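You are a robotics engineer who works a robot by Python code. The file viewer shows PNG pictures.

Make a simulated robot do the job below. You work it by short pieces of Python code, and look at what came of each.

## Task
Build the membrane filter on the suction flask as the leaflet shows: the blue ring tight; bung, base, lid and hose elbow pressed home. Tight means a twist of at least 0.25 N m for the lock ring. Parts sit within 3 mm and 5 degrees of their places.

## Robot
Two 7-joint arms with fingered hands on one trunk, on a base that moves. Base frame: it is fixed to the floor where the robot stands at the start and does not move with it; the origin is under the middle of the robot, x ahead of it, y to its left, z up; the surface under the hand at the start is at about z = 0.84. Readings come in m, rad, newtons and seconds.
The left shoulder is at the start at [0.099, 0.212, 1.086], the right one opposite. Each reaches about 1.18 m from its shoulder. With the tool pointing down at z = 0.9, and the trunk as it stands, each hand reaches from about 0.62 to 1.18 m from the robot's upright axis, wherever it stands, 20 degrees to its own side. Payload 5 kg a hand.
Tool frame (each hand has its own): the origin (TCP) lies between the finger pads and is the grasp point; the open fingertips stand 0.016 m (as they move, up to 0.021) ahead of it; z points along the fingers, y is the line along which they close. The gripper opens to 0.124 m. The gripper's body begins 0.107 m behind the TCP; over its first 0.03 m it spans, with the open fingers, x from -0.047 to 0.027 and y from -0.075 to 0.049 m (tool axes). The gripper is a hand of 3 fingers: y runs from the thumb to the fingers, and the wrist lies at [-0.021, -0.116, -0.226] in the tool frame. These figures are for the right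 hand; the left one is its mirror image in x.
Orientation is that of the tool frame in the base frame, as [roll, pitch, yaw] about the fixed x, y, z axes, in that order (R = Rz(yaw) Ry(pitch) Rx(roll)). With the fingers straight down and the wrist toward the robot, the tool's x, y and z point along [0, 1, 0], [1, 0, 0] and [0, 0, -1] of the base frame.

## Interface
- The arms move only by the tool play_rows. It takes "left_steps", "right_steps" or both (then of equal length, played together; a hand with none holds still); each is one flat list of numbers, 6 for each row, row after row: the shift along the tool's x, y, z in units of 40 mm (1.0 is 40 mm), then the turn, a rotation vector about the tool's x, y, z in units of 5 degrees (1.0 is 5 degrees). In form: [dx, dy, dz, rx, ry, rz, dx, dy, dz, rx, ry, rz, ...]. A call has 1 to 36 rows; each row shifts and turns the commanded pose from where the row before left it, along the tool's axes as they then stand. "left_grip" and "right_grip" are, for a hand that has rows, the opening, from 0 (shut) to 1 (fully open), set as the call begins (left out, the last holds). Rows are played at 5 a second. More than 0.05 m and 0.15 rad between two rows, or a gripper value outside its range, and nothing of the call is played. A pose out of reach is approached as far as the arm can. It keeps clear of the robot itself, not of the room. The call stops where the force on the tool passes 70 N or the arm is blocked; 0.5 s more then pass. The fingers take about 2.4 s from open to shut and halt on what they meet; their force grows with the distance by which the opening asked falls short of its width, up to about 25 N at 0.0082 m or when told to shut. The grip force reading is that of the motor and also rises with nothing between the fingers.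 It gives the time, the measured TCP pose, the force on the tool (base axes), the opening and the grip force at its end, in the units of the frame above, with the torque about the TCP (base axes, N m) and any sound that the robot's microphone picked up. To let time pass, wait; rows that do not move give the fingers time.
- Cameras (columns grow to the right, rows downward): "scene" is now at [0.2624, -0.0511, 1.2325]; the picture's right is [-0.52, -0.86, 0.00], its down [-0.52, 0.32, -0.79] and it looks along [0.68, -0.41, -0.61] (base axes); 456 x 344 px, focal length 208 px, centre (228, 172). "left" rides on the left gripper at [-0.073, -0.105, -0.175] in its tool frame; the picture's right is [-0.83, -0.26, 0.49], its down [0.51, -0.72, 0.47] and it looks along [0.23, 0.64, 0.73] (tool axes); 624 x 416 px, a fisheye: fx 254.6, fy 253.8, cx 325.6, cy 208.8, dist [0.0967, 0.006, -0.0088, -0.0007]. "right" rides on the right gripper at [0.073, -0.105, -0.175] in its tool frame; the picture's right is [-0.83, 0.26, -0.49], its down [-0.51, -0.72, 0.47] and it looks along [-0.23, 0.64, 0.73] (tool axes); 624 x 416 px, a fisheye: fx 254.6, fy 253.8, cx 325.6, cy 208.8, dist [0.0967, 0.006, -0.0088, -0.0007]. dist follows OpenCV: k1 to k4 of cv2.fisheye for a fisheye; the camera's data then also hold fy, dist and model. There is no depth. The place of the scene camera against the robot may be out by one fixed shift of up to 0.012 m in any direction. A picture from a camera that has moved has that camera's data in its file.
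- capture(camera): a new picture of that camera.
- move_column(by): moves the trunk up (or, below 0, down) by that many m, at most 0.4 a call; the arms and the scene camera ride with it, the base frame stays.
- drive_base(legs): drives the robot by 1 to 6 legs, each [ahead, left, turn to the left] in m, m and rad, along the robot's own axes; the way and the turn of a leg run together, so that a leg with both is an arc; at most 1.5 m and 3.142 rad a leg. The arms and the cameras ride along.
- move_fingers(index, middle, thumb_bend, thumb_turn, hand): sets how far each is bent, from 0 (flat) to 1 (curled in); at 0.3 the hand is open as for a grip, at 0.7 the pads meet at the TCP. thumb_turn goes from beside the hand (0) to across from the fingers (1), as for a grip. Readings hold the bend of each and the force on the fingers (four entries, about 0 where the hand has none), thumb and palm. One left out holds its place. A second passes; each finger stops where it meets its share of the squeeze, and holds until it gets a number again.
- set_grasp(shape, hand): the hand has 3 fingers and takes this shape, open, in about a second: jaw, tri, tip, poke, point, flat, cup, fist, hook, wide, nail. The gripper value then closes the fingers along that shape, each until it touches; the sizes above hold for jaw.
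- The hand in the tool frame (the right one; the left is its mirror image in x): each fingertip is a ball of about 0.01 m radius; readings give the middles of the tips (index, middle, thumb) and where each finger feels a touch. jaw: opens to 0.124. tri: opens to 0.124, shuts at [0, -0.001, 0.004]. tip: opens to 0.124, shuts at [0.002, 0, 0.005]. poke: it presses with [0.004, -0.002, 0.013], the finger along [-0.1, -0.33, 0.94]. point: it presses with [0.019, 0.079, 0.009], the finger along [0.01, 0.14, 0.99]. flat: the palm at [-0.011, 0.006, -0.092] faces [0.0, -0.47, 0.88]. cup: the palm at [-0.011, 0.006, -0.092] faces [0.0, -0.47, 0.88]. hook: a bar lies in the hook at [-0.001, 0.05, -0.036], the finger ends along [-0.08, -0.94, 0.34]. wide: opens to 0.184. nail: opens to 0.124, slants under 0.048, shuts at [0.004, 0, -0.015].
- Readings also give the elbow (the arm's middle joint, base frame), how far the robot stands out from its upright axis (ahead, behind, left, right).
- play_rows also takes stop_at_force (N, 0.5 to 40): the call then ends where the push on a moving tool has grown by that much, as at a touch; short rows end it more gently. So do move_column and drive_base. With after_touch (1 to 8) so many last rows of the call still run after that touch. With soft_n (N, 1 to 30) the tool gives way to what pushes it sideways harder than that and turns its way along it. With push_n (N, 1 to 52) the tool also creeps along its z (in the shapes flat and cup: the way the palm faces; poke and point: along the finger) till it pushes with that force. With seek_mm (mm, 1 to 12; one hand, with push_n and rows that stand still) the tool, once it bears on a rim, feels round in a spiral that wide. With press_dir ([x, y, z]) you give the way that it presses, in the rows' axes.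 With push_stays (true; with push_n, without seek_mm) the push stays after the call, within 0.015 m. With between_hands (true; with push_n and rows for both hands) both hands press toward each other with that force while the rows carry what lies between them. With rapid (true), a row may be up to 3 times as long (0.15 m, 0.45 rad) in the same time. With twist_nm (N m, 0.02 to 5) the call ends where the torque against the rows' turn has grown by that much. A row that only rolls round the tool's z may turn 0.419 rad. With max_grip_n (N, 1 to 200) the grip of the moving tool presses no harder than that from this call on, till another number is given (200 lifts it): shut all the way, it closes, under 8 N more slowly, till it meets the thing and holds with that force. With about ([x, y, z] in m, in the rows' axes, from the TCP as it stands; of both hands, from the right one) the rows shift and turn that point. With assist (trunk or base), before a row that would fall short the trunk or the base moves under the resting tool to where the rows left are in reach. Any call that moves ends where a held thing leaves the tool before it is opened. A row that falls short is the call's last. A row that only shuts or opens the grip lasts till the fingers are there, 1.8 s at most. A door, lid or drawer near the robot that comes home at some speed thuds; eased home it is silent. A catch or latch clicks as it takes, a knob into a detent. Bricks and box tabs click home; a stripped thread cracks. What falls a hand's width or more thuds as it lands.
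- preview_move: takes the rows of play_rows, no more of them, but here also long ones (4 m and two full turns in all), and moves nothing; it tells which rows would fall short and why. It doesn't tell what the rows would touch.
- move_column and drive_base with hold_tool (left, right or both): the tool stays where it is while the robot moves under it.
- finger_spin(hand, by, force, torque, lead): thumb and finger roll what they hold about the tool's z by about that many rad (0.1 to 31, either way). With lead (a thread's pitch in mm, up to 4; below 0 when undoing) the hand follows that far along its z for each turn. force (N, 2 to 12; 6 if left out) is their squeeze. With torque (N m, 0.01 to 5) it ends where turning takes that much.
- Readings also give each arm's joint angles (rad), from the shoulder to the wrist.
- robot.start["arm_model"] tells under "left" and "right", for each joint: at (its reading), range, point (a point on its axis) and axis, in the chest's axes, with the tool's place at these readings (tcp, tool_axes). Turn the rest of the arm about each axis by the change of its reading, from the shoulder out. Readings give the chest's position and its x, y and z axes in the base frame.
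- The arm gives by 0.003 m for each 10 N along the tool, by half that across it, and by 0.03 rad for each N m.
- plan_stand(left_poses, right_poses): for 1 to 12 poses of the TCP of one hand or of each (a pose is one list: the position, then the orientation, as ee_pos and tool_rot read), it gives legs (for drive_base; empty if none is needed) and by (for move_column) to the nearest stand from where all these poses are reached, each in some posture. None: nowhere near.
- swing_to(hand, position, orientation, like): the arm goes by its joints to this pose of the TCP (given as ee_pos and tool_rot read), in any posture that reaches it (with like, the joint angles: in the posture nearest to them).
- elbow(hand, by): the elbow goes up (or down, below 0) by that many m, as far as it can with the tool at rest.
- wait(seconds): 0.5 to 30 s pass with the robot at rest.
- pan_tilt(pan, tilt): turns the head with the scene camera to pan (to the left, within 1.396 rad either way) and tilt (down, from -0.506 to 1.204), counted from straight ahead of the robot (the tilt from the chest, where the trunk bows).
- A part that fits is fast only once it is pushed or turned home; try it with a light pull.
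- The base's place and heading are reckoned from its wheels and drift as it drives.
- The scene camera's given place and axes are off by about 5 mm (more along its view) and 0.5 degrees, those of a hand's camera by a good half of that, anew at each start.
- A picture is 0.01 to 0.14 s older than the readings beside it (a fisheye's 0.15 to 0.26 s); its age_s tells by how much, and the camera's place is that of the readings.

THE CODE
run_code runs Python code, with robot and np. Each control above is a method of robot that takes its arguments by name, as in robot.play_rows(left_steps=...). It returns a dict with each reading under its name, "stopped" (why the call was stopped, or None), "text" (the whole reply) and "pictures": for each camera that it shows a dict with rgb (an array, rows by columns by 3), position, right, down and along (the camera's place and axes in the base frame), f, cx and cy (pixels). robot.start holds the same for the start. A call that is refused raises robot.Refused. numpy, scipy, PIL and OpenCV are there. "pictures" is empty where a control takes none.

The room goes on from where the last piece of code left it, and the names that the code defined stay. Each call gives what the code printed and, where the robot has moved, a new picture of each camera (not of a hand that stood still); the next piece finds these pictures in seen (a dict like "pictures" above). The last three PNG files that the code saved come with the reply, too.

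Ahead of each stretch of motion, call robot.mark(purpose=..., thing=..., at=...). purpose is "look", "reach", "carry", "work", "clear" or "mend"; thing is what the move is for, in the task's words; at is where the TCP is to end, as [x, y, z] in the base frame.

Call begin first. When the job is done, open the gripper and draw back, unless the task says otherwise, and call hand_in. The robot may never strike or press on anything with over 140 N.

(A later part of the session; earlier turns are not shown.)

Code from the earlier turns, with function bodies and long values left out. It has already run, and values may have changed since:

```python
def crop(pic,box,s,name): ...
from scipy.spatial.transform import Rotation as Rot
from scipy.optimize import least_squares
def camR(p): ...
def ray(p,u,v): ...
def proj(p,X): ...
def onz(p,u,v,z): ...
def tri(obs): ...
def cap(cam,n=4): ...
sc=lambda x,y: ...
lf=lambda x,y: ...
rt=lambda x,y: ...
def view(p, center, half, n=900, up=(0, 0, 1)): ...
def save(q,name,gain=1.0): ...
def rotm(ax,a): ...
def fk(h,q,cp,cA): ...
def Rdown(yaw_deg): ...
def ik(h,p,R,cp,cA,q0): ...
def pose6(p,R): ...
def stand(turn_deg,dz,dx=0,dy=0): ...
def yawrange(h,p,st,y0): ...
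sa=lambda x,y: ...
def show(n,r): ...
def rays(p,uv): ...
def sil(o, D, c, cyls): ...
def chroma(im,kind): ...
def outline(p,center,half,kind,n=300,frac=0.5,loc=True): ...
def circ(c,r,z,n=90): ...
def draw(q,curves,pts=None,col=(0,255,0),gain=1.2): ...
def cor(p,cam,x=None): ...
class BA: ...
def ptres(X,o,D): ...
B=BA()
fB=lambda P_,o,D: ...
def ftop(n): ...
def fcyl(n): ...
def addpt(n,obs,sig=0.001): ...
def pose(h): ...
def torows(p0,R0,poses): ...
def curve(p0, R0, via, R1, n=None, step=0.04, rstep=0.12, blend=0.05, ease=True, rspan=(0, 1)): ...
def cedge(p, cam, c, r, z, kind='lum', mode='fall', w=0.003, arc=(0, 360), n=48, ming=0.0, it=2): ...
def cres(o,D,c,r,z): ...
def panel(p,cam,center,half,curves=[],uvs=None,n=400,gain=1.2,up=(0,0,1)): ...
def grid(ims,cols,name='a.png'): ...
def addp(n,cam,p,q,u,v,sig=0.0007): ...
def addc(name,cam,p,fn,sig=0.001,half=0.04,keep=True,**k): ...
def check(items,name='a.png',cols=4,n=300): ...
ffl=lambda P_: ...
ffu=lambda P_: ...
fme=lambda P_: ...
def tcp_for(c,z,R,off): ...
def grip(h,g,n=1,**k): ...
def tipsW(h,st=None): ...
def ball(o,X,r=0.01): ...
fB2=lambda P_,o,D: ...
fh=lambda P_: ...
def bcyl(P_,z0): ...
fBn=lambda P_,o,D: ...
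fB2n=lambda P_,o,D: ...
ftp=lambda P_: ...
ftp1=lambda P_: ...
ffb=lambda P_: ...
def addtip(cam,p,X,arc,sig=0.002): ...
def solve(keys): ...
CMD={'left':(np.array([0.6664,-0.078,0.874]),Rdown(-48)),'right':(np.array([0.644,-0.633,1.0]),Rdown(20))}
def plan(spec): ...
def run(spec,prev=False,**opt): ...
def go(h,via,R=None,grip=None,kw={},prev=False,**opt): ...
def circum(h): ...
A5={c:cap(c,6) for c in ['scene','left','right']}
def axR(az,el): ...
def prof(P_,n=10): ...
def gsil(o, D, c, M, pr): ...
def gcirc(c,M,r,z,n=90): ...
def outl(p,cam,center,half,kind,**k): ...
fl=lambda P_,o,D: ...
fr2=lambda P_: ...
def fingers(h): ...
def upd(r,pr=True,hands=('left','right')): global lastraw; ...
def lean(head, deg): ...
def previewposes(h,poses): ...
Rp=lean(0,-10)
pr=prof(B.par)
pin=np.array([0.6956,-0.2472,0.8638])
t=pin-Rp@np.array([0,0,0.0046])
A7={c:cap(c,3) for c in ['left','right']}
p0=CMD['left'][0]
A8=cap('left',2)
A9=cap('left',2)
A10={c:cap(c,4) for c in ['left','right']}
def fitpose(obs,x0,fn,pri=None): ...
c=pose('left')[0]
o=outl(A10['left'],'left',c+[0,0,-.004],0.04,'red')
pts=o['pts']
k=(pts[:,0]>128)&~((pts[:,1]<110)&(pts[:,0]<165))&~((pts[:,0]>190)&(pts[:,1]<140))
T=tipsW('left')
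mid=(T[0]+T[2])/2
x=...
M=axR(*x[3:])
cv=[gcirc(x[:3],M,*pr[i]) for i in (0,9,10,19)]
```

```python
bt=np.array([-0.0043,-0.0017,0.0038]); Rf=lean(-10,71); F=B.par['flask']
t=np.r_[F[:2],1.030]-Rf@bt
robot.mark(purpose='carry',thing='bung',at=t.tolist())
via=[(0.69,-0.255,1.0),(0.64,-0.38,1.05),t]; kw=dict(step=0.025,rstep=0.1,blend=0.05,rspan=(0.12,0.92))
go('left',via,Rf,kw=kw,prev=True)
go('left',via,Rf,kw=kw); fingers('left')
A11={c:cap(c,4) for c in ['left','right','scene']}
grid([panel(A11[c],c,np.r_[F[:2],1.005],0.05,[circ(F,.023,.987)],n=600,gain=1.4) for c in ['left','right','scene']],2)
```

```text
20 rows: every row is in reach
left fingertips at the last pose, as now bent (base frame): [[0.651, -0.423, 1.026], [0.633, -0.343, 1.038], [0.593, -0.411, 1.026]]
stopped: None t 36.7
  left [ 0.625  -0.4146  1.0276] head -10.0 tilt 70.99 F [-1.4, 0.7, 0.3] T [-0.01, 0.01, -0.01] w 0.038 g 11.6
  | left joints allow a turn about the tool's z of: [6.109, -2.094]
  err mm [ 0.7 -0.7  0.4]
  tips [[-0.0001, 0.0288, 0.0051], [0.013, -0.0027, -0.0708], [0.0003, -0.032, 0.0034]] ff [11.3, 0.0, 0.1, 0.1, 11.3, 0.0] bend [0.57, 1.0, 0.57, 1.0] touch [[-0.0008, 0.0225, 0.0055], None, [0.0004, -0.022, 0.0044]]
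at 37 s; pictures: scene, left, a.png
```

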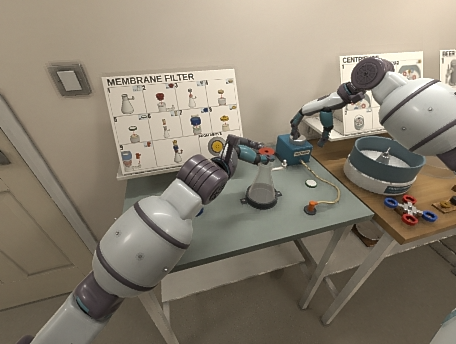

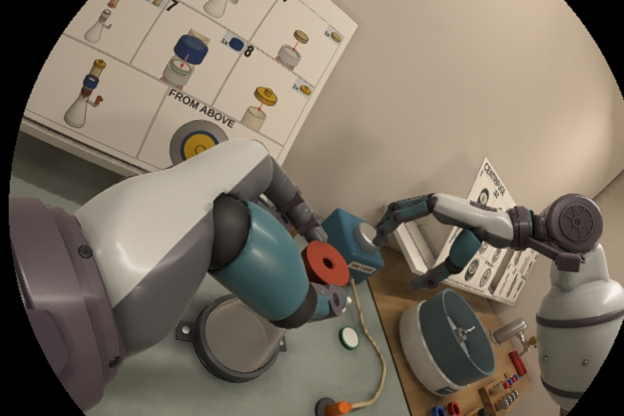

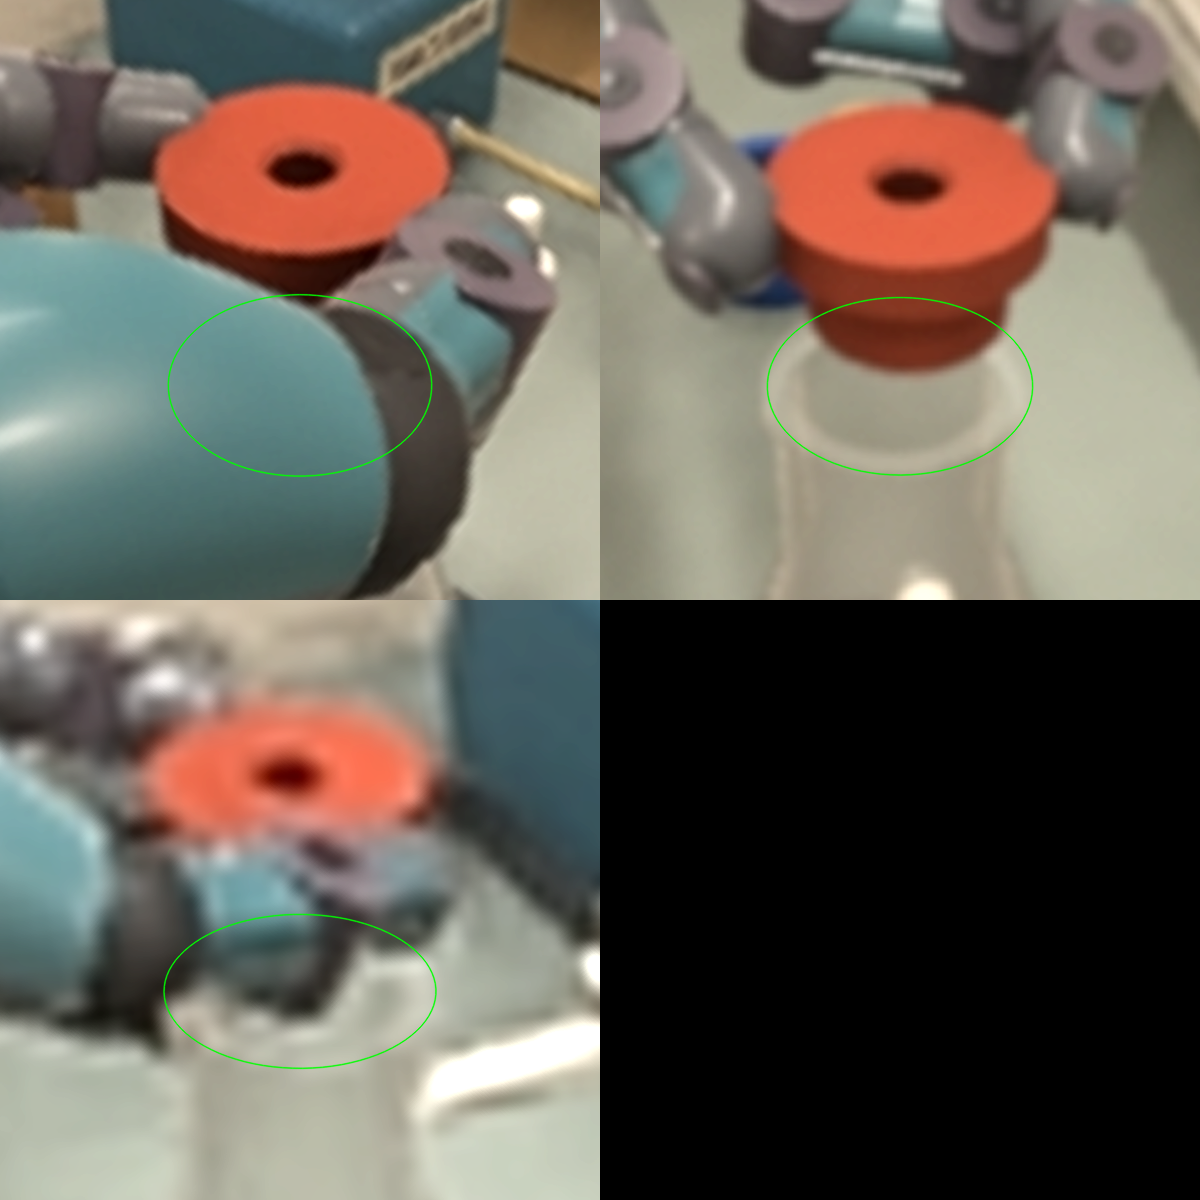

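```python
CK=[]
B.add('h1',[F[0]+.001,F[1]-.003,1.030,0,0],[1,1,1,.05,.05])
def tiltM(a,b): return Rot.from_rotvec([-b,a,0]).as_matrix()   # axis leans by a toward +x, b toward +y
def gres(o,D,c,M,r,z):
    return cres((o-c)@M,D@M,np.zeros(2),r,z)
def addg(name,cam,p,key,rz,sig=.0007,half=.04,**k):
    x=B.par[key]; r,z=rz(B.par); uv=cedge(p,cam,x[:2],r,x[2]+z,**k)
    if len(uv): B.ob(name,cam,p,rays(p,uv),lambda P_,o,D:gres(o,D,P_[key][:3],tiltM(*P_[key][3:]),*rz(P_)),sig)
    return uv
rzT=lambda P_:(P_['bung'][2],0)
u1=addg('h1','left',A11['left'],'h1',rzT,kind='red',w=.004,arc=[(-110,35),(80,215)])
u2=addg('h1','right',A11['right'],'h1',rzT,kind='red',w=.004,arc=[(-70,85),(125,235)])
u3=addc('flask','right',A11['right'],ffl,mode='ridge',w=0.004,arc=(-120,120))
B.ob('h1','scene',A11['scene'],rays(A11['scene'],proj(cor(A11['scene'],'scene'),onz(view(cor(A11['scene'],'scene'),np.r_[F[:2],1.005],0.05,600),288,175,1.03))),lambda P_,o,D:ptres(P_['h1'][:3],o,D),.0015)
solve(['h1','flask','tz','left','right','bung'])
x=B.par['h1']; M=tiltM(*x[3:]); F=B.par['flask']; print(np.degrees(x[3:]),(x[:2]-F[:2])*1e3)
cv=[gcirc(x[:3],M,*pr[i]) for i in (0,9,19)]+[circ(F,F[3],F[2])]
grid([panel(A11['left'],'left',np.r_[F[:2],1.01],0.045,cv,u1,n=600),panel(A11['right'],'right',np.r_[F[:2],1.01],0.045,cv,np.vstack([u2,u3]),n=600)],2)
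save(view(A11['left'],(0.90,-0.36,1.09),0.14,1100),'b.png',1.3)
```

```text
h1 [ 0.623  -0.4204  1.0308  0.012   0.0097] [ 0.5  0.8  0.5 10.1  6.8]
flask [ 0.6216 -0.4186  0.9863  0.0202] [0.6 0.4 1.1 0.1]
tz [0.8406] [0.8]
left [-0.0001 -0.0019  0.0043  0.0012  0.009  -0.0071] [0.5 0.5 0.7 1.5 1.2 0.8]
right [ 0.0029  0.0016  0.0038 -0.0009  0.0051 -0.0026] [0.8 1.  1.2 1.7 1.8 1. ]
bung [ 0.6747 -0.0094  0.023   0.025   0.018   0.012 ] [   0.4    0.3    0.1    0.4 1000.     4. ]
[0.6856 0.5561] [ 1.3799 -1.7855]
at 37 s; pictures: a.png, b.png
```

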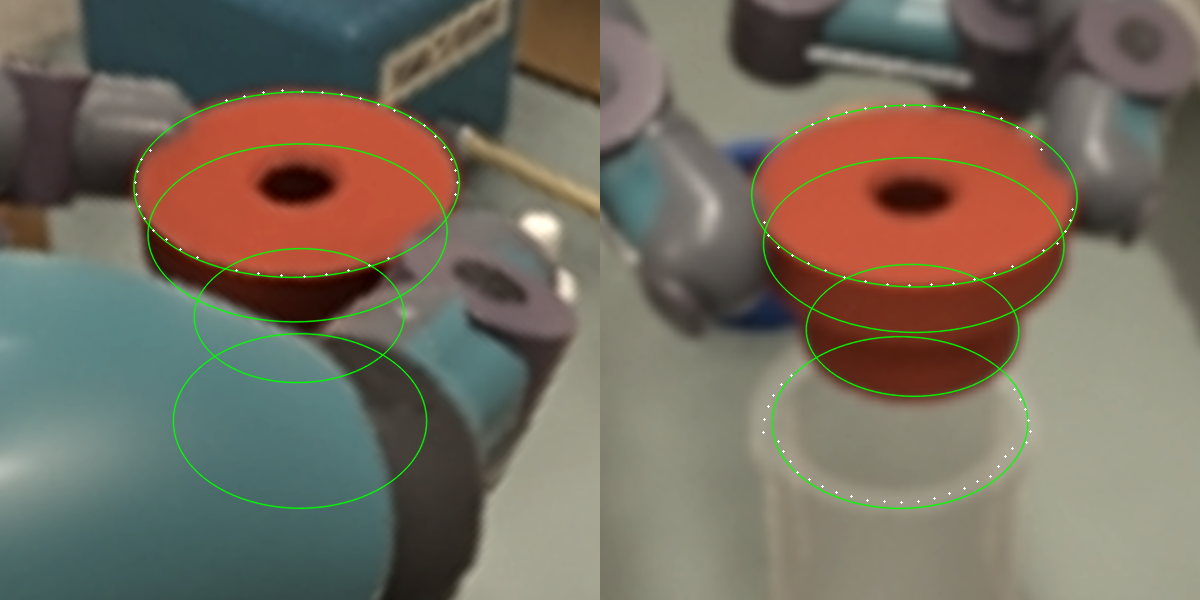

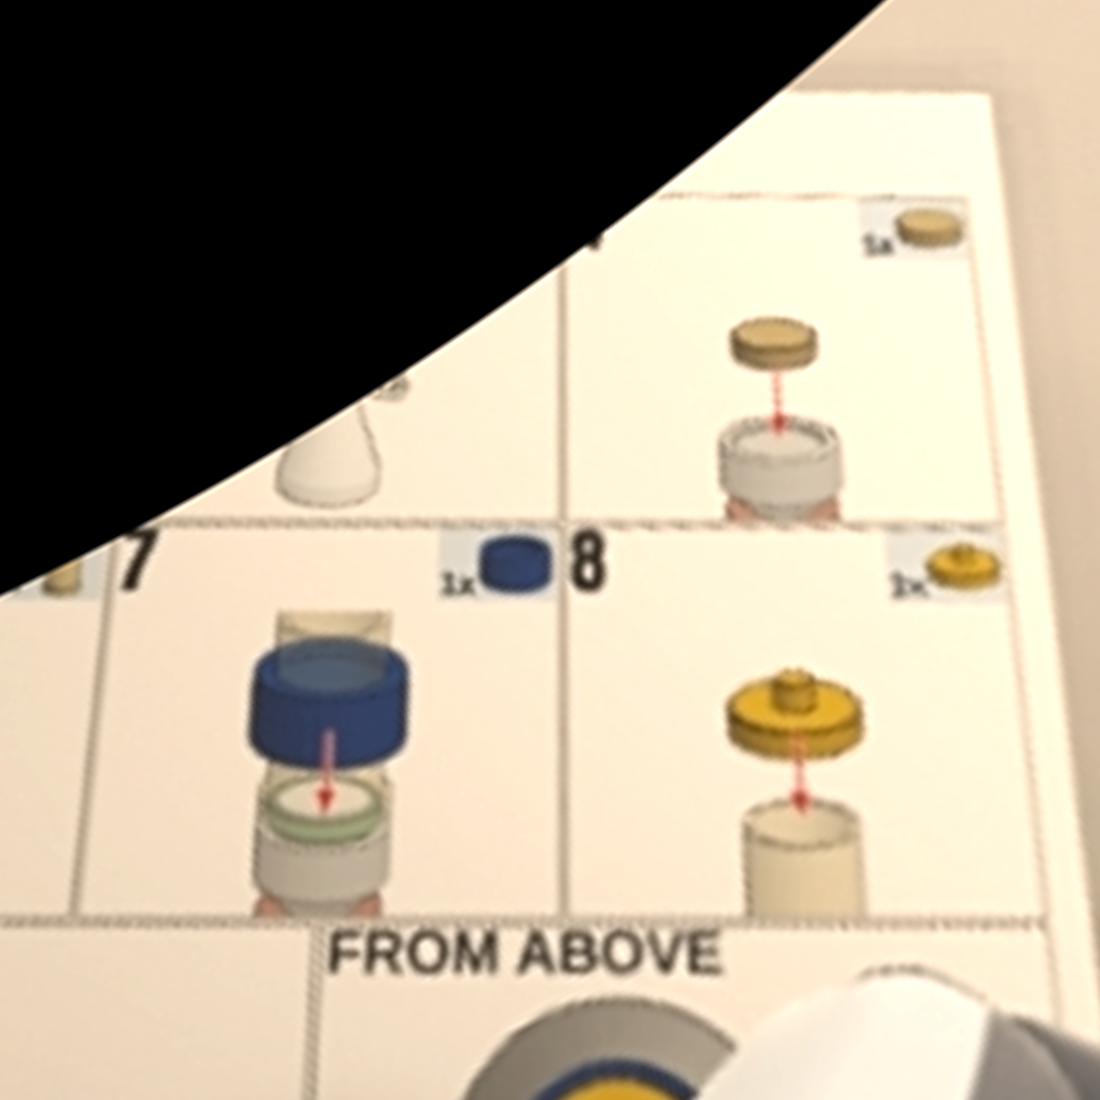

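```python
p0=CMD['left'][0]; d=np.r_[F[:2]-x[:2],0]
robot.mark(purpose='carry',thing='bung',at=(p0+d+[0,0,-.034]).tolist())
go('left',[p0+d+[0,0,-.012],p0+d+[0,0,-.037]],kw=dict(n=12,ease=False,blend=.005),stop_at_force=5); fingers('left')
A12={c:cap(c,3) for c in ['left','right']}
grid([panel(A12[c],c,np.r_[F[:2],0.995],0.04,[circ(F,.023,.9965)],n=600,gain=1.4) for c in ['left','right']],2)
```

```text
stopped: stopped in row 9 (left hand): the force on the tool changed by as much as was asked; the commanded pose now lies on the row's line, as far along as the tool got t 38.9
  left [ 0.6212 -0.4128  1.0098] head -10.1 tilt 70.93 F [0.4, -1.1, 3.1] T [-0.01, -0.04, 0.0] w 0.0384 g 11.9
  | left joints allow a turn about the tool's z of: [6.109, -2.094] | stopped in row 9 (left hand): the force on the tool changed by as much as was asked; the commanded pose now lies on the row's line, as far along as the tool got
  (cmd resynced)
  tips [[-0.0001, 0.0288, 0.0051], [0.013, -0.0027, -0.0708], [-0.0012, -0.0302, 0.0026]] ff [11.6, 0.1, 0.1, 0.0, 11.6, 0.0] bend [0.57, 1.0, 0.57, 1.0] touch [[-0.0008, 0.0226, 0.0052], None, [-0.0007, -0.0219, 0.0045]]
at 39 s; pictures: scene, left, a.png
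```

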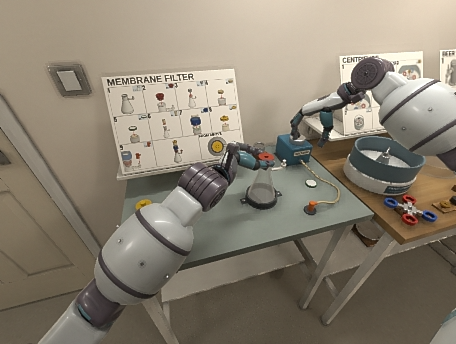

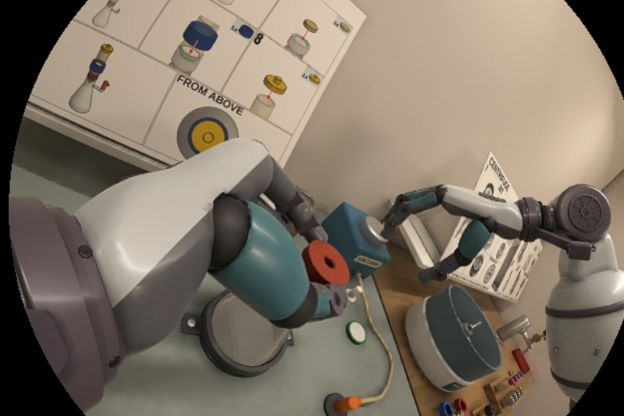

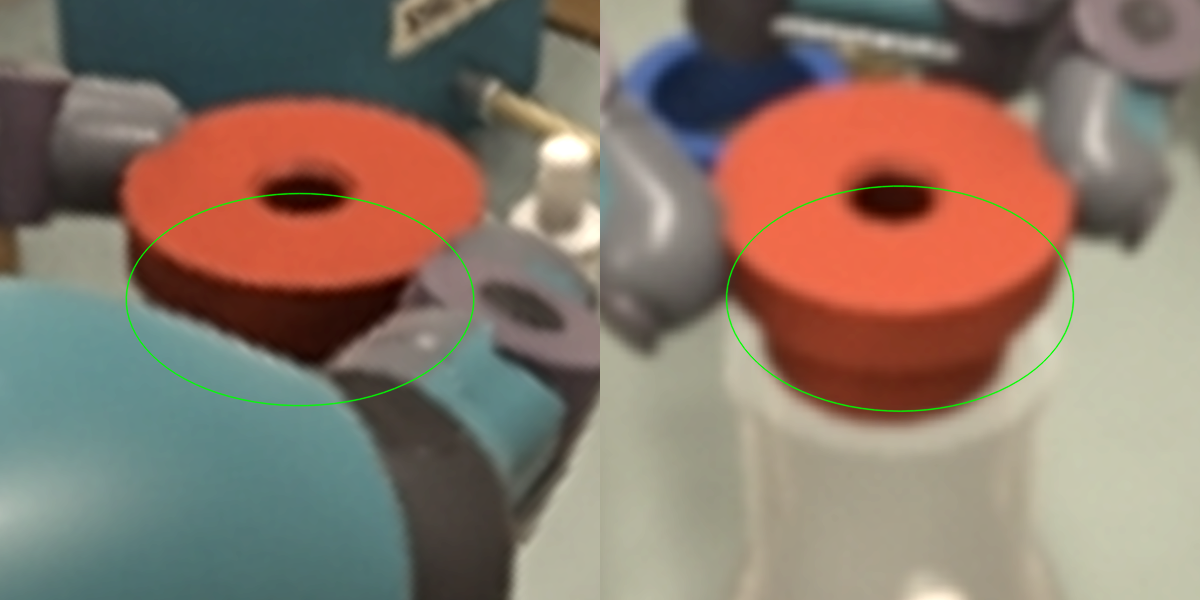

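```python
def fitdisc(specs,x0,r,show=None,half=.04,extra=[],name='a.png',tilt=.1,it=2,pri=None):
    x=np.array(x0,float)
    for _ in range(it):
        obs=[]
        for p,cam,k in specs:
            k=dict(k); rr=k.pop('r',r); dz=k.pop('dz',0); sg=k.pop('sig',.0005)
            c=x[:3]+tiltM(*x[3:5])[:,2]*dz
            uv=cedge(p,cam,c[:2],rr,c[2],**k)
            if len(uv): obs.append((p,cam,uv,sg,rr,dz))
        x=fitpose(obs,x,lambda x,o,D,rr,dz:gres(o,D,x[:3],tiltM(*x[3:5]),rr,dz),lambda x:np.r_[x[3:5]/tilt,[] if pri is None else pri(x)])
    M=tiltM(*x[3:5]); ims=[]; done=[]
    for p,cam,*_ in obs:
        if any(p is d for d in done): continue
        done.append(p); ims.append(panel(p,cam,x[:3]-[0,0,.008],half,[gcirc(x[:3],M,o[4],o[5]) for o in obs if o[0] is p]+extra,np.vstack([o[2] for o in obs if o[0] is p]),n=600,gain=1.4))
    grid(ims,2,name); print('tilt deg',np.degrees(x[3:5]),'off mm',(x[:2]-F[:2])*1e3); return x
x=fitdisc([(A12['left'],'left',dict(kind='red',w=.004,arc=[(-110,35),(80,215)])),(A12['right'],'right',dict(kind='red',w=.004,arc=[(-70,85),(125,235)])),(A12['right'],'right',dict(kind='red',w=.004,arc=(-60,60),r=.0162,dz=-.0255,sig=.002))],[F[0],F[1],1.013,0,0],.023,extra=[circ(F,.023,.9875)])
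print('bottom off',(x[:2]-F[:2]-.026*x[3:5])*1e3)
```

```text
fit [ 0.6209 -0.4183  1.0136  0.0137 -0.0549] +- [0.0001 0.0001 0.0001 0.0074 0.0048] rms 0.5
fit [ 0.6209 -0.4182  1.0137  0.0139 -0.0547] +- [0.0001 0.0001 0.0001 0.0074 0.0048] rms 0.45
tilt deg [ 0.7983 -3.1334] off mm [-0.7343  0.3191]
bottom off [-1.0965  1.741 ]
at 39 s; pictures: a.png
```

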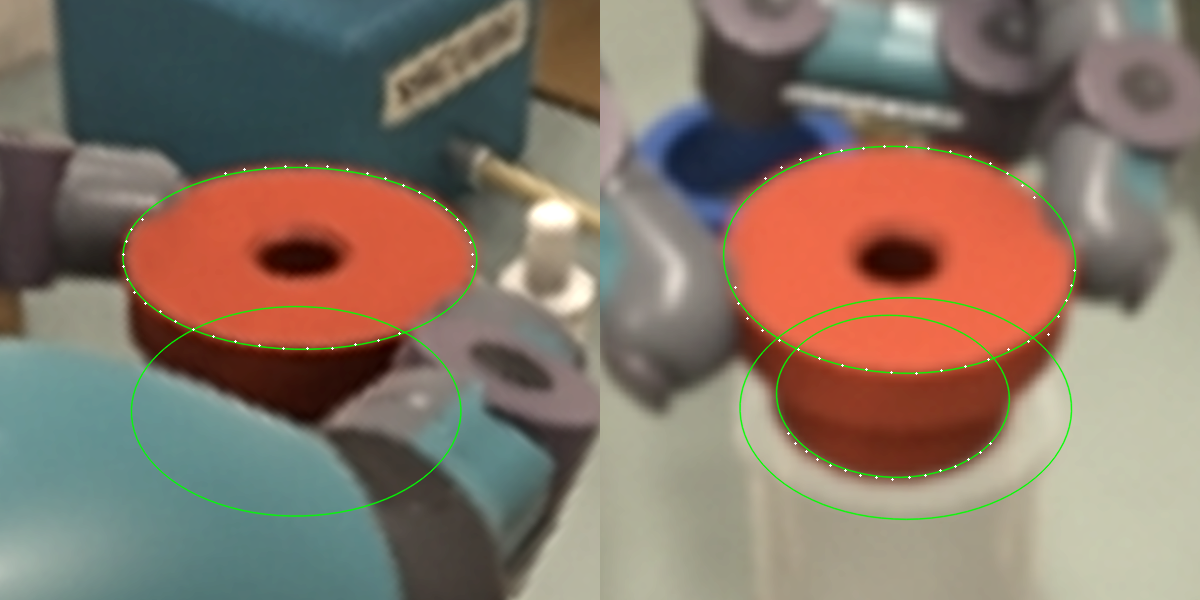

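```python
p0,R0=CMD['left']; R1=R0@rotm([0,1,0],np.radians(-3))
pv=np.array([0,0,0.0045]); p1=p0+R0@pv-R1@pv+[0.0004,-0.0004,0]
rows=torows(p0,R0,[(p0+[0,0,.002],R0),(p1+[0,0,.003],R1)]+[(p1+[0,0,.003-.002*i],R1) for i in range(1,11)])
r=upd(robot.play_rows(left_steps=rows,stop_at_force=5),hands=('left',)); CMD['left']=pose('left'); fingers('left')
A13={c:cap(c,3) for c in ['left','right']}
z=pose('left')[0][2]+.0038
x=fitdisc([(A13['left'],'left',dict(kind='red',w=.004,arc=[(-110,35),(80,215)])),(A13['right'],'right',dict(kind='red',w=.004,arc=[(-70,85),(125,235)]))],[F[0],F[1],z,0,0],.023,extra=[circ(F,.023,.9875)])
```

```text
stopped: None t 41.8
  left [ 0.623  -0.4127  0.9942] head -10.0 tilt 74.20 F [0.3, 0.4, 2.9] T [-0.05, -0.01, 0.02] w 0.0382 g 12.0
  | left joints allow a turn about the tool's z of: [6.109, -2.269]
  tips [[-0.0001, 0.0288, 0.0051], [0.013, -0.0027, -0.0708], [-0.0009, -0.0309, 0.004]] ff [9.2, 0.0, 0.0, 0.0, 9.6, 0.0] bend [0.57, 1.0, 0.57, 1.0] touch [[-0.0021, 0.0217, 0.0045], None, [-0.0016, -0.0228, 0.0046]]
fit [ 0.6217 -0.4187  0.9997  0.0269  0.0142] +- [0.0002 0.0001 0.0001 0.0075 0.0049] rms 0.63
fit [ 0.6217 -0.4187  0.9997  0.0272  0.0144] +- [0.0001 0.0001 0.0001 0.0075 0.0049] rms 0.53
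tilt deg [1.5562 0.8239] off mm [ 0.0403 -0.1084]
at 42 s; pictures: scene, left, a.png
```

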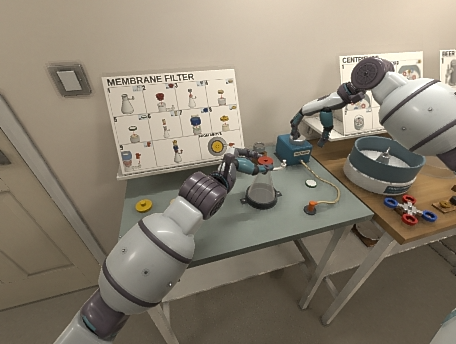

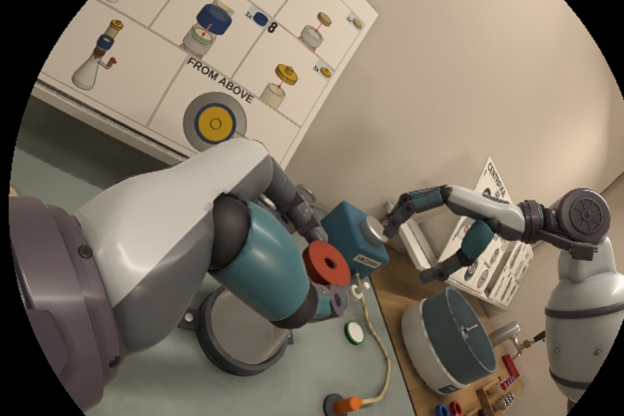

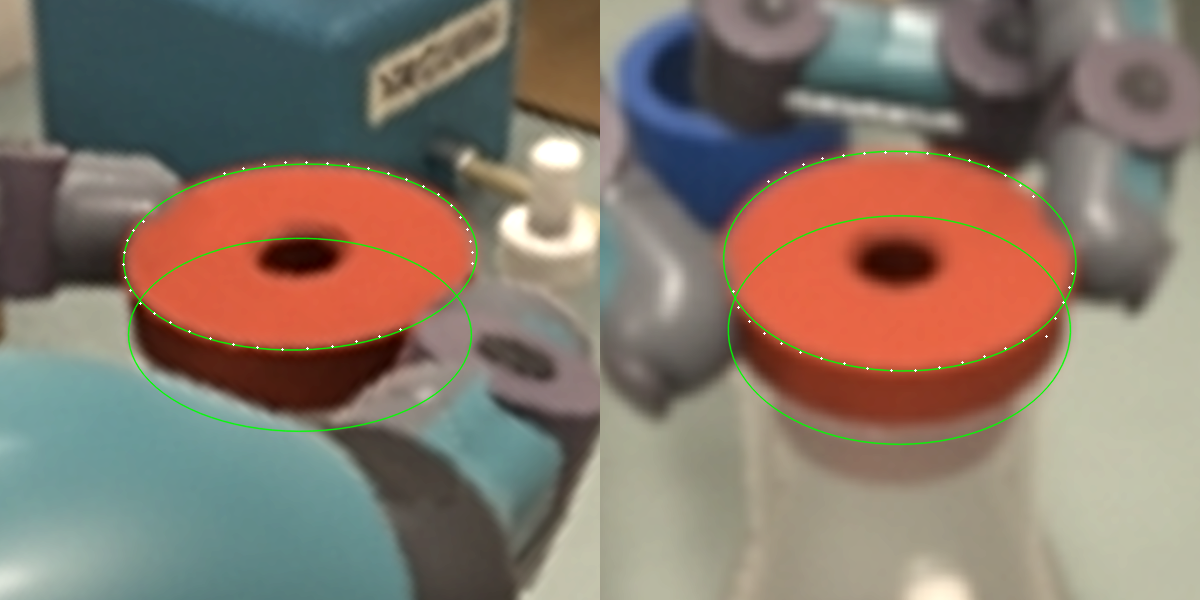

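```python
F=B.par['flask']; p0,R0=CMD['left']
robot.mark(purpose='work',thing='bung',at=[F[0],F[1],1.008])
grip('left',0.058/0.124,1)
go('left',[p0+[0,0,0.028]],lean(-14,62),kw=dict(n=3))
Rl=Rdown(-30)
go('left',[np.r_[F[:2],1.032],np.r_[F[:2],1.024]],Rl,grip=0.03,kw=dict(rstep=.13)); fingers('left')
A14=cap('right',3)
x=fitdisc([(A14,'right',dict(kind='red',w=.004,arc=[(-120,120)]))],[F[0],F[1],.9997,0,0],.023,extra=[circ(F,.023,.9875)],pri=lambda x:(x[:2]-F[:2])/.0003)
```

```text
stopped: None t 43.5
  left [ 0.6232 -0.4123  0.9937] head -10.0 tilt 74.08 F [-0.6, 0.0, 0.5] T [0.02, 0.01, 0.03] w 0.0574 g 0.0
  | left joints allow a turn about the tool's z of: [6.109, -2.269]
  tips [[-0.0009, 0.0376, 0.0051], [0.013, -0.005, -0.0569], [-0.0001, -0.0407, 0.0037]] ff [0.0, 0.0, 0.0, 0.0, 0.0, 0.0] bend [0.5, 0.93, 0.51, 1.0] touch None
stopped: None t 44.5
  left [ 0.6223 -0.4118  1.0197] head -13.8 tilt 61.94 F [-0.5, -0.9, -0.1] T [0.08, -0.01, 0.0] w 0.0574 g 0.1
  | left joints allow a turn about the tool's z of: [5.411, -2.094]
  err mm [-0.7  0.9 -2.5]
stopped: None t 47.1
  left [ 0.6221 -0.4185  1.0221] head -30.1 tilt 0.19 F [0.3, -0.1, 0.1] T [0.0, -0.02, 0.0] w 0.0044 g 0.0
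  | left joints allow a turn about the tool's z of: [2.094, -0.873]
  err mm [ 0.5  0.1 -1.9]
  tips [[-0.0032, 0.0124, 0.005], [0.013, -0.005, -0.0569], [0.0, -0.0137, 0.004]] ff [0.1, 0.1, 0.0, 0.1, 0.0, 0.0] bend [0.67, 0.93, 0.69, 1.0] touch None
fit [ 0.6215 -0.4185  0.9991  0.0518  0.0486] +- [0.0002 0.0003 0.0005 0.0187 0.026 ] rms 1.84
fit [ 0.6215 -0.4185  0.9988  0.0621  0.0485] +- [0.0002 0.0003 0.0005 0.021  0.0288] rms 2.0
tilt deg [3.5576 2.7762] off mm [-0.0829  0.0405]
at 47 s; pictures: scene, left, a.png
```

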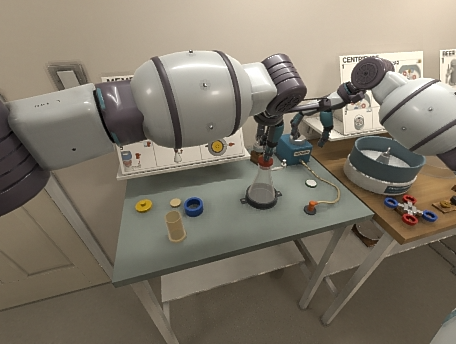

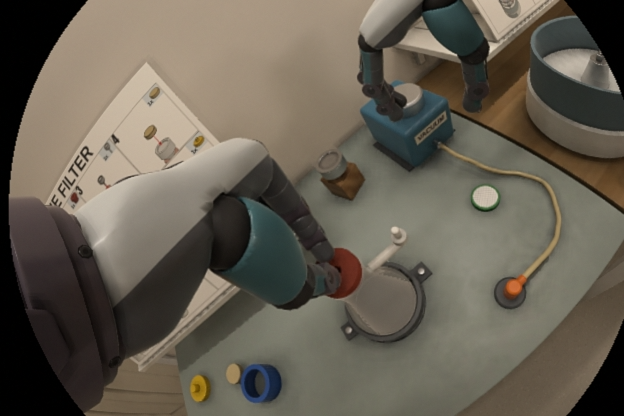

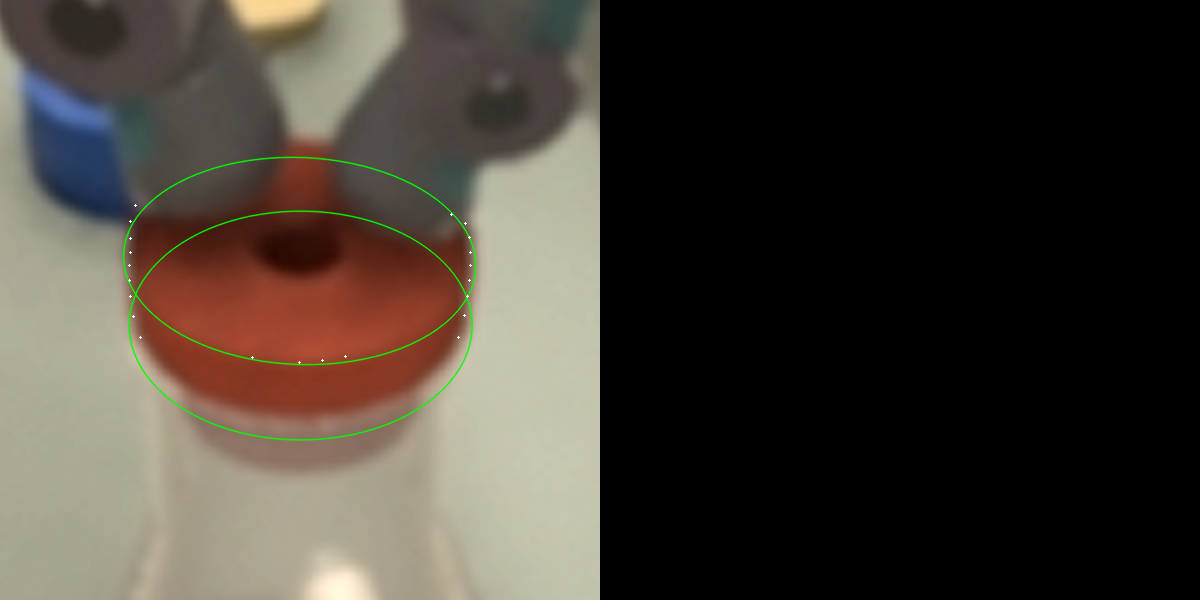

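```python
p0,R0=CMD['left']
go('left',[p0+[0,0,-.026]],kw=dict(n=13,ease=False),stop_at_force=30); fingers('left')
A15=cap('right',3)
def side(ps,cam,c,half=.035,curves=[],name='a.png',gain=1.5,n=500):
    grid([panel(p,cam,c,half,curves,n=n,gain=gain) for p in ps],len(ps),name)
side([A14,A15],'right',np.r_[F[:2],.99],curves=[circ(F,.023,.9875)],n=600)
```

```text
stopped: stopped in row 13 (left hand): the force on the tool changed by as much as was asked; the commanded pose now lies on the row's line, as far along as the tool got t 50.2
  left [ 0.6211 -0.4207  1.0162] head -29.9 tilt 0.69 F [1.4, -0.4, 5.0] T [-0.11, -0.11, 0.01] w 0.0049 g 0.0
  | left joints allow a turn about the tool's z of: [2.094, -0.873] | heard: snap | stopped in row 13 (left hand): the force on the tool changed by as much as was asked; the commanded pose now lies on the row's line, as far along as the tool got
  (cmd resynced)
  tips [[-0.0033, 0.0137, 0.0068], [0.013, -0.005, -0.0569], [-0.0001, -0.0127, 0.0034]] ff [4.6, 0.0, 0.0, 0.0, 0.1, 0.0] bend [0.66, 0.93, 0.68, 1.0] touch [[-0.0064, 0.0158, 0.0169], None, None]
at 50 s; pictures: scene, left, a.png
```

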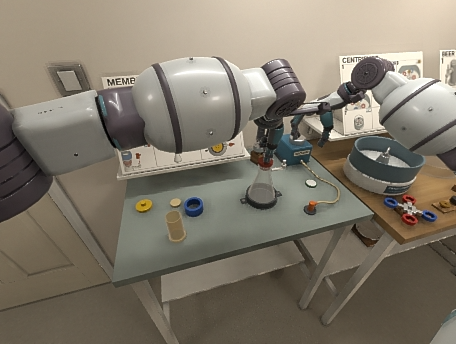

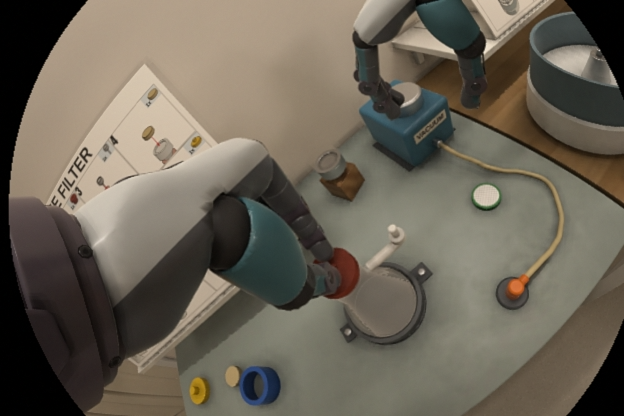

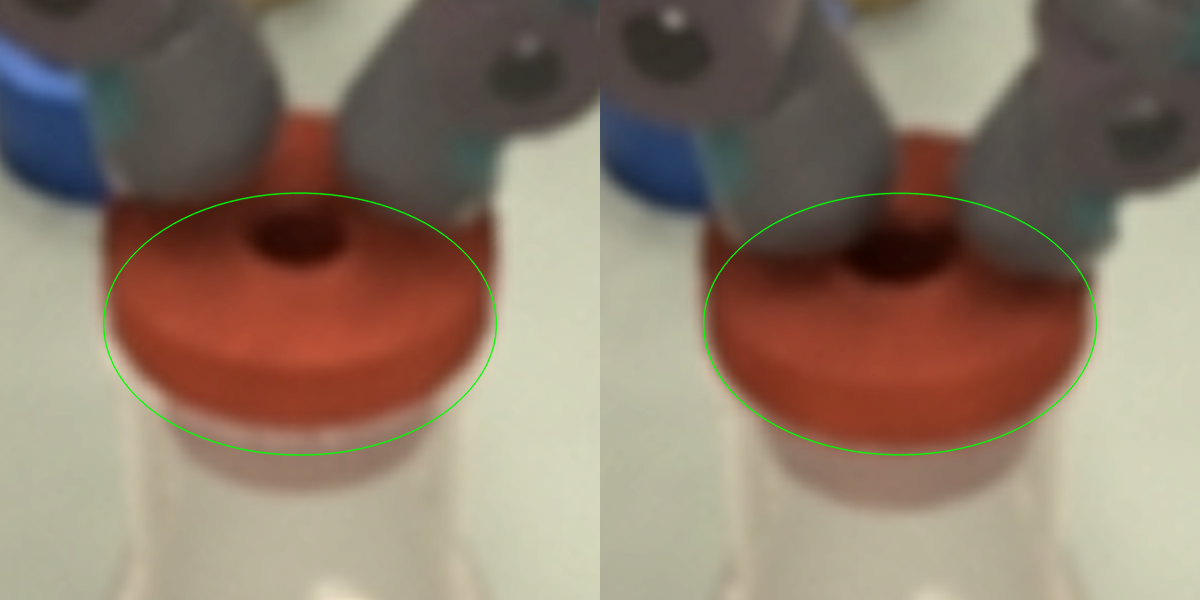

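```python
A16={c:cap(c,4) for c in ['left','right']}
B.add('base',[0.808,-0.549,0.921,0.0245]); B.add('brec',0.0185); B.add('bh',0.02)
fba=lambda P_:P_['base']; fbr=lambda P_:np.r_[P_['base'][:3],P_['brec'][0]]; fbl=lambda P_:np.r_[P_['base'][:2],P_['base'][2]-P_['bh'][0],P_['base'][3]]
b=B.par['base']; cv=[circ(b,b[3],b[2]),circ(b,.0185,b[2]),circ(b,b[3],b[2]-.02)]
ims=[]
for k in ([],cv):
    for p,c in [(A16['left'],'left'),(A5['left'],'left'),(A16['right'],'right')]: ims.append(panel(p,c,b[:3]-[0,0,.02],.05,k,n=450,gain=1.6))
grid(ims,3)
save(view(A5['left'],(0.94,-0.33,1.13),0.1,900),'b.png',1.3)
```

```text
at 50 s; pictures: a.png, b.png
```

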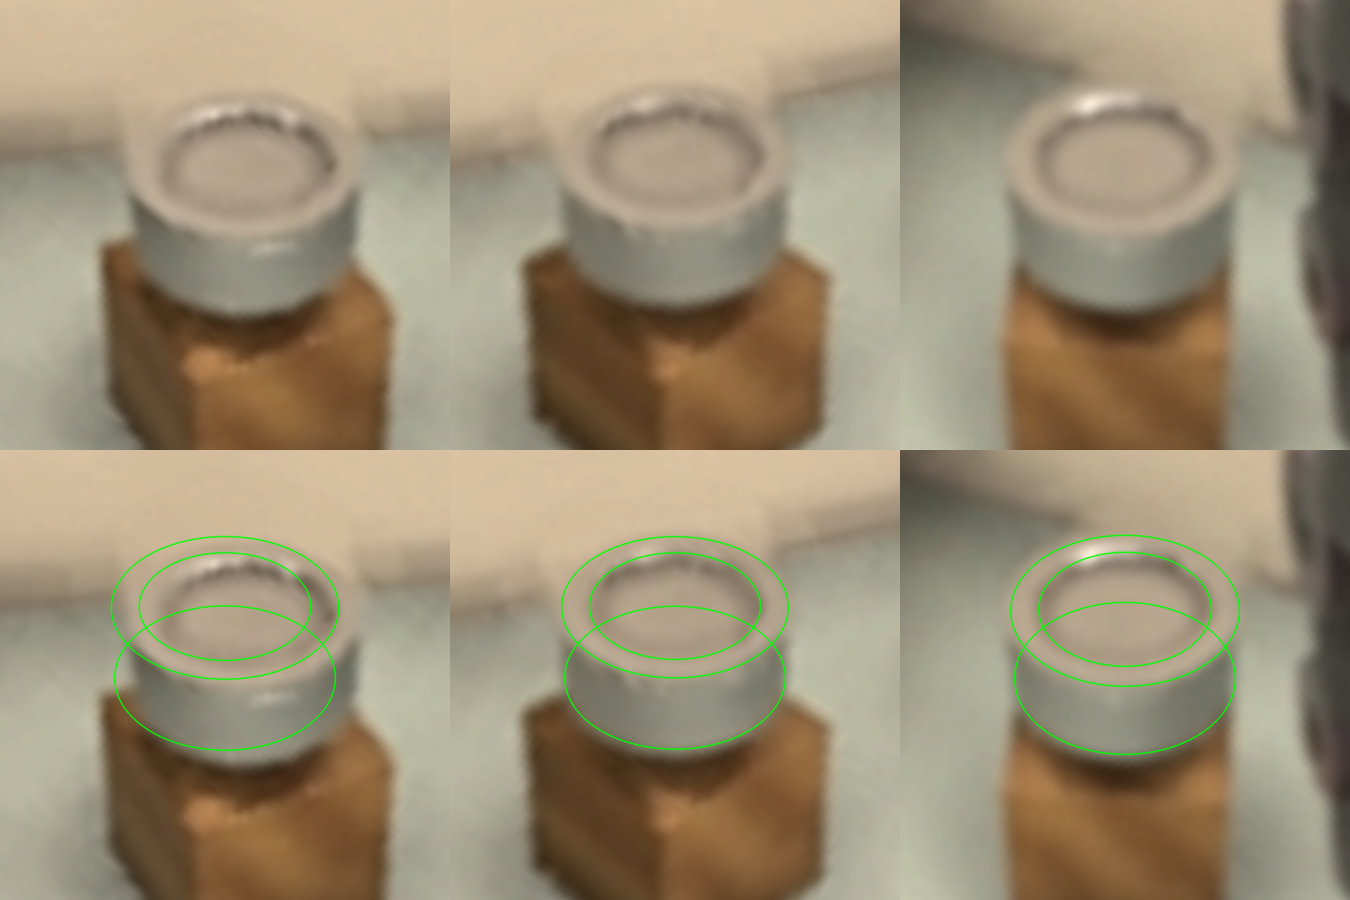

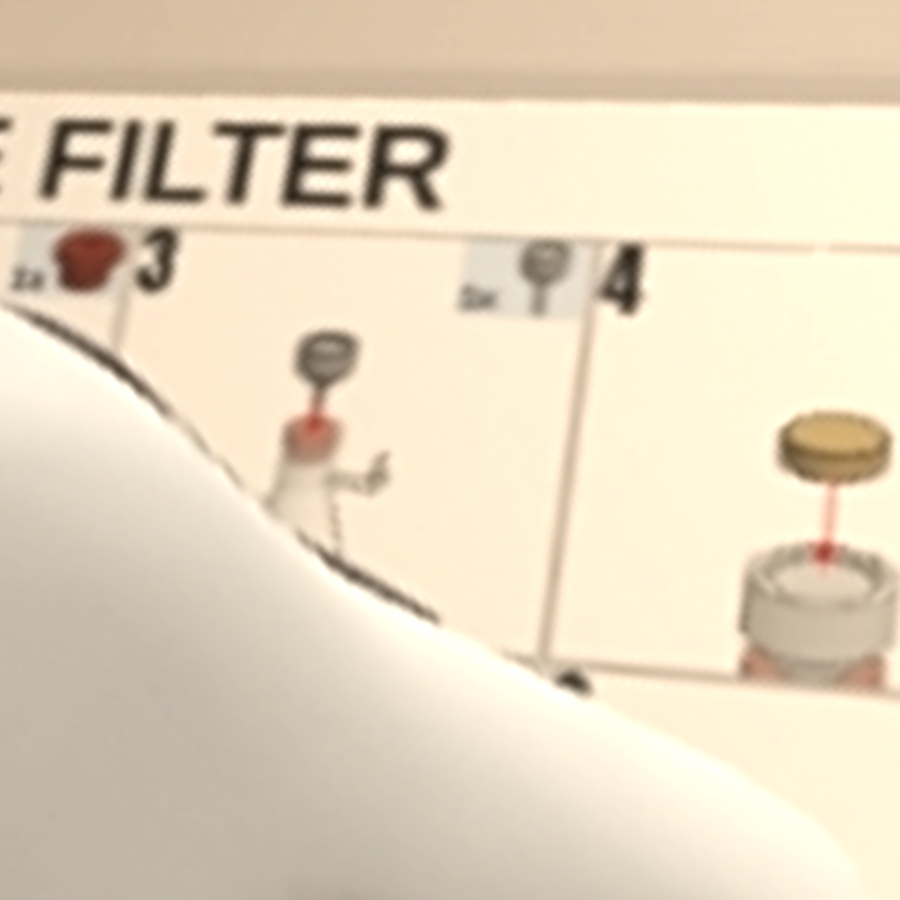

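```python
Rr=Rdown(0); b=B.par['base']; t=tcp_for(b,0.955,Rr,(-0.003,0.0))
robot.mark(purpose='reach',thing='base (right hand); left hand clears toward the support disc',at=t.tolist())
p0=CMD['left'][0]
spec={'left':dict(via=[p0+[0,0,.04],(0.70,-0.26,1.05),(0.725,-0.195,0.99)],R=Rdown(-54),grip=0.054/0.124,kw=dict(step=.03,blend=.03,rspan=(.15,1))),
 'right':dict(via=[(0.70,-0.61,1.005),t+[0,0,.04],t],R=Rr,grip=0.070/0.124,kw=dict(step=.03,blend=.04))}
run(spec,prev=True); run(spec); fingers('right')
A17={c:cap(c,4) for c in ['left','right','scene']}
cv=[circ(b,.0255,b[2]),circ(b,.0255,b[2]-.022)]
grid([panel(A17['right'],'right',b[:3]+[0,0,.01],.06,cv+[ball(A17['right']['position'],x,.009) for x in tipsW('right')],n=600,gain=1.6),panel(A17['left'],'left',np.r_[F[:2],.99],.06,[circ(F,.023,.998)],n=600,gain=1.4)],2)
```

```text
12 rows: every row is in reach
left fingertips at the last pose, as now bent (base frame): [[0.731, -0.205, 0.983], [0.734, -0.182, 1.046], [0.718, -0.182, 0.986]]
right fingertips at the last pose, as now bent (base frame): [[0.854, -0.538, 0.949], [0.854, -0.561, 0.948], [0.765, -0.546, 0.95]]
stopped: None t 53.2
  left [ 0.7254 -0.1923  0.9897] head -54.1 tilt 0.84 F [-0.1, 0.2, -1.1] T [-0.01, 0.03, -0.02] w 0.0525 g 0.0
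  right [ 0.8092 -0.5464  0.9536] head -0.2 tilt 0.27 F [0.8, 0.6, -0.8] T [-0.03, -0.03, 0.02] w 0.0687 g 0.0
  | left joints allow a turn about the tool's z of: [2.967, -2.967] | right joints allow a turn about the tool's z of: [1.396, -1.92]
  err mm [ 0.4  2.7 -0.3]
  err mm [ 1.2 -0.4 -1.4]
  tips [[0.008, 0.0446, 0.0056], [-0.0143, 0.0443, 0.0056], [-0.0003, -0.0448, 0.0036]] ff [0.0, 0.0, 0.0, 0.0, 0.1, 0.1] bend [0.48, 0.48, 0.48, 1.0] touch None
at 53 s; pictures: scene, right, left, a.png
```

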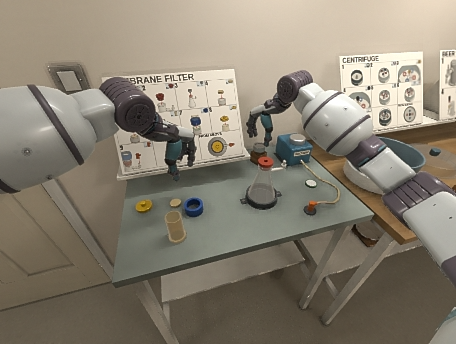

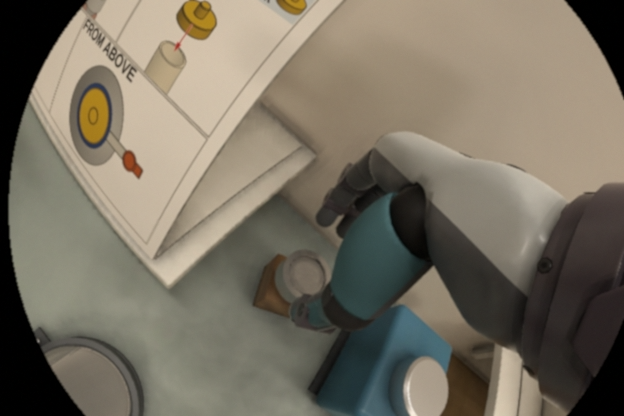

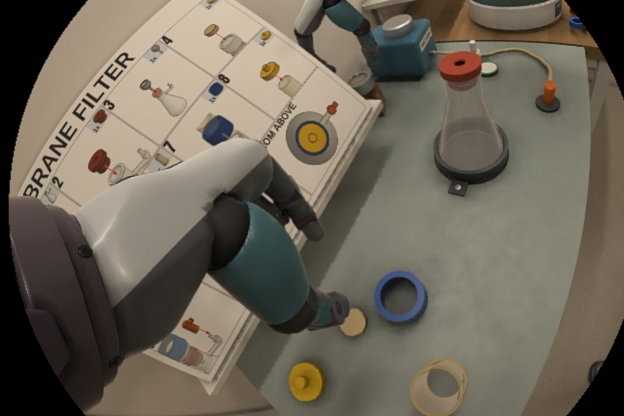

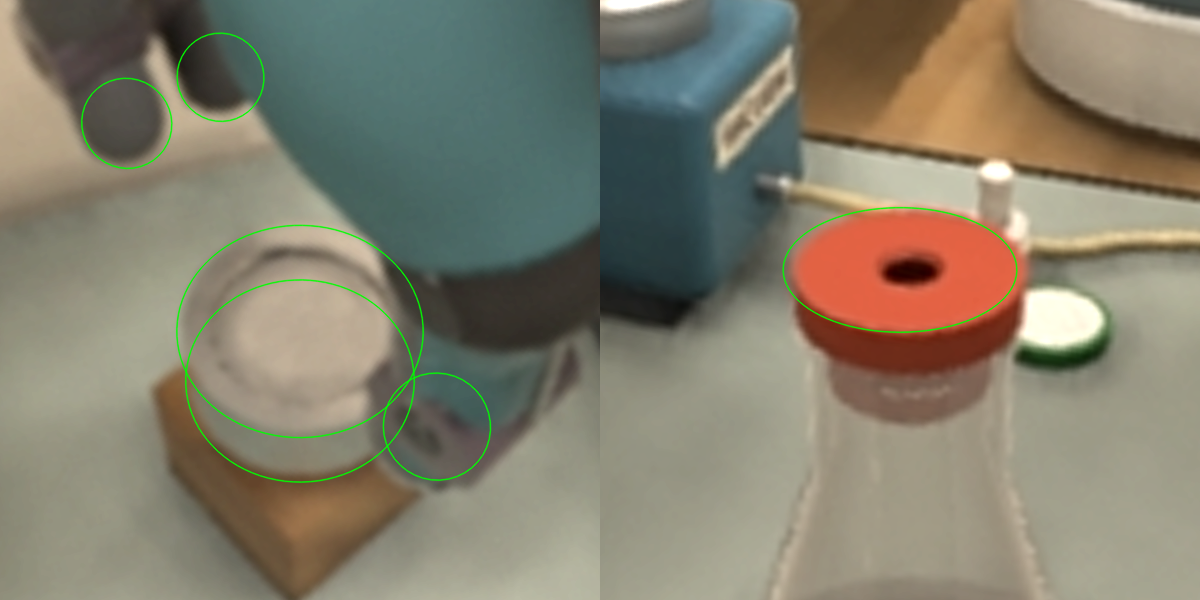

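```python
t=tcp_for((0.8085,-0.5488),0.9155,Rr,(-0.003,0.0)); e=pose('right')[0]-CMD['right'][0]
robot.mark(purpose='reach',thing='base',at=t.tolist())
go('right',[t-e*[1,1,0]],Rr,kw=dict(step=.015)); print(t)
grip('right',0.037/0.124,3,max_grip_n=16); print(circum('right'))
A18={c:cap(c,3) for c in ['left','right']}
grid([panel(A18['right'],'right',b[:3],.05,cv+[ball(A18['right']['position'],x,.009) for x in tipsW('right')],n=600,gain=1.6),panel(A18['left'],'left',b[:3],.05,cv,n=600,gain=1.6)],2)
```

```text
stopped: None t 54.6
  right [ 0.8094 -0.5436  0.916 ] head -0.2 tilt 0.27 F [0.6, -0.3, 0.5] T [0.03, -0.02, -0.02] w 0.0687 g 0.1
  | right joints allow a turn about the tool's z of: [1.396, -1.92]
  err mm [2.1 1.8 0.5]
[ 0.8085 -0.5458  0.9155]
stopped: None t 56.2
  right [ 0.8093 -0.5437  0.9159] head -0.2 tilt 0.27 F [-0.6, 0.2, 0.2] T [-0.01, -0.01, 0.0] w 0.0407 g 14.3
  | right joints allow a turn about the tool's z of: [1.396, -1.92]
  tips [[0.0088, 0.0277, 0.0041], [-0.0165, 0.0296, 0.0047], [0.0003, -0.0327, 0.0034]] ff [8.2, 5.0, 0.0, 0.0, 13.6, 0.0] bend [0.58, 0.57, 0.57, 1.0] touch [[0.0074, 0.0221, 0.0047], [-0.0121, 0.0226, 0.0049], [-0.0003, -0.0254, 0.0024]]
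(array([-0.0061, -0.001 ]), np.float64(0.032330675224141715))
at 56 s; pictures: scene, right, a.png
```

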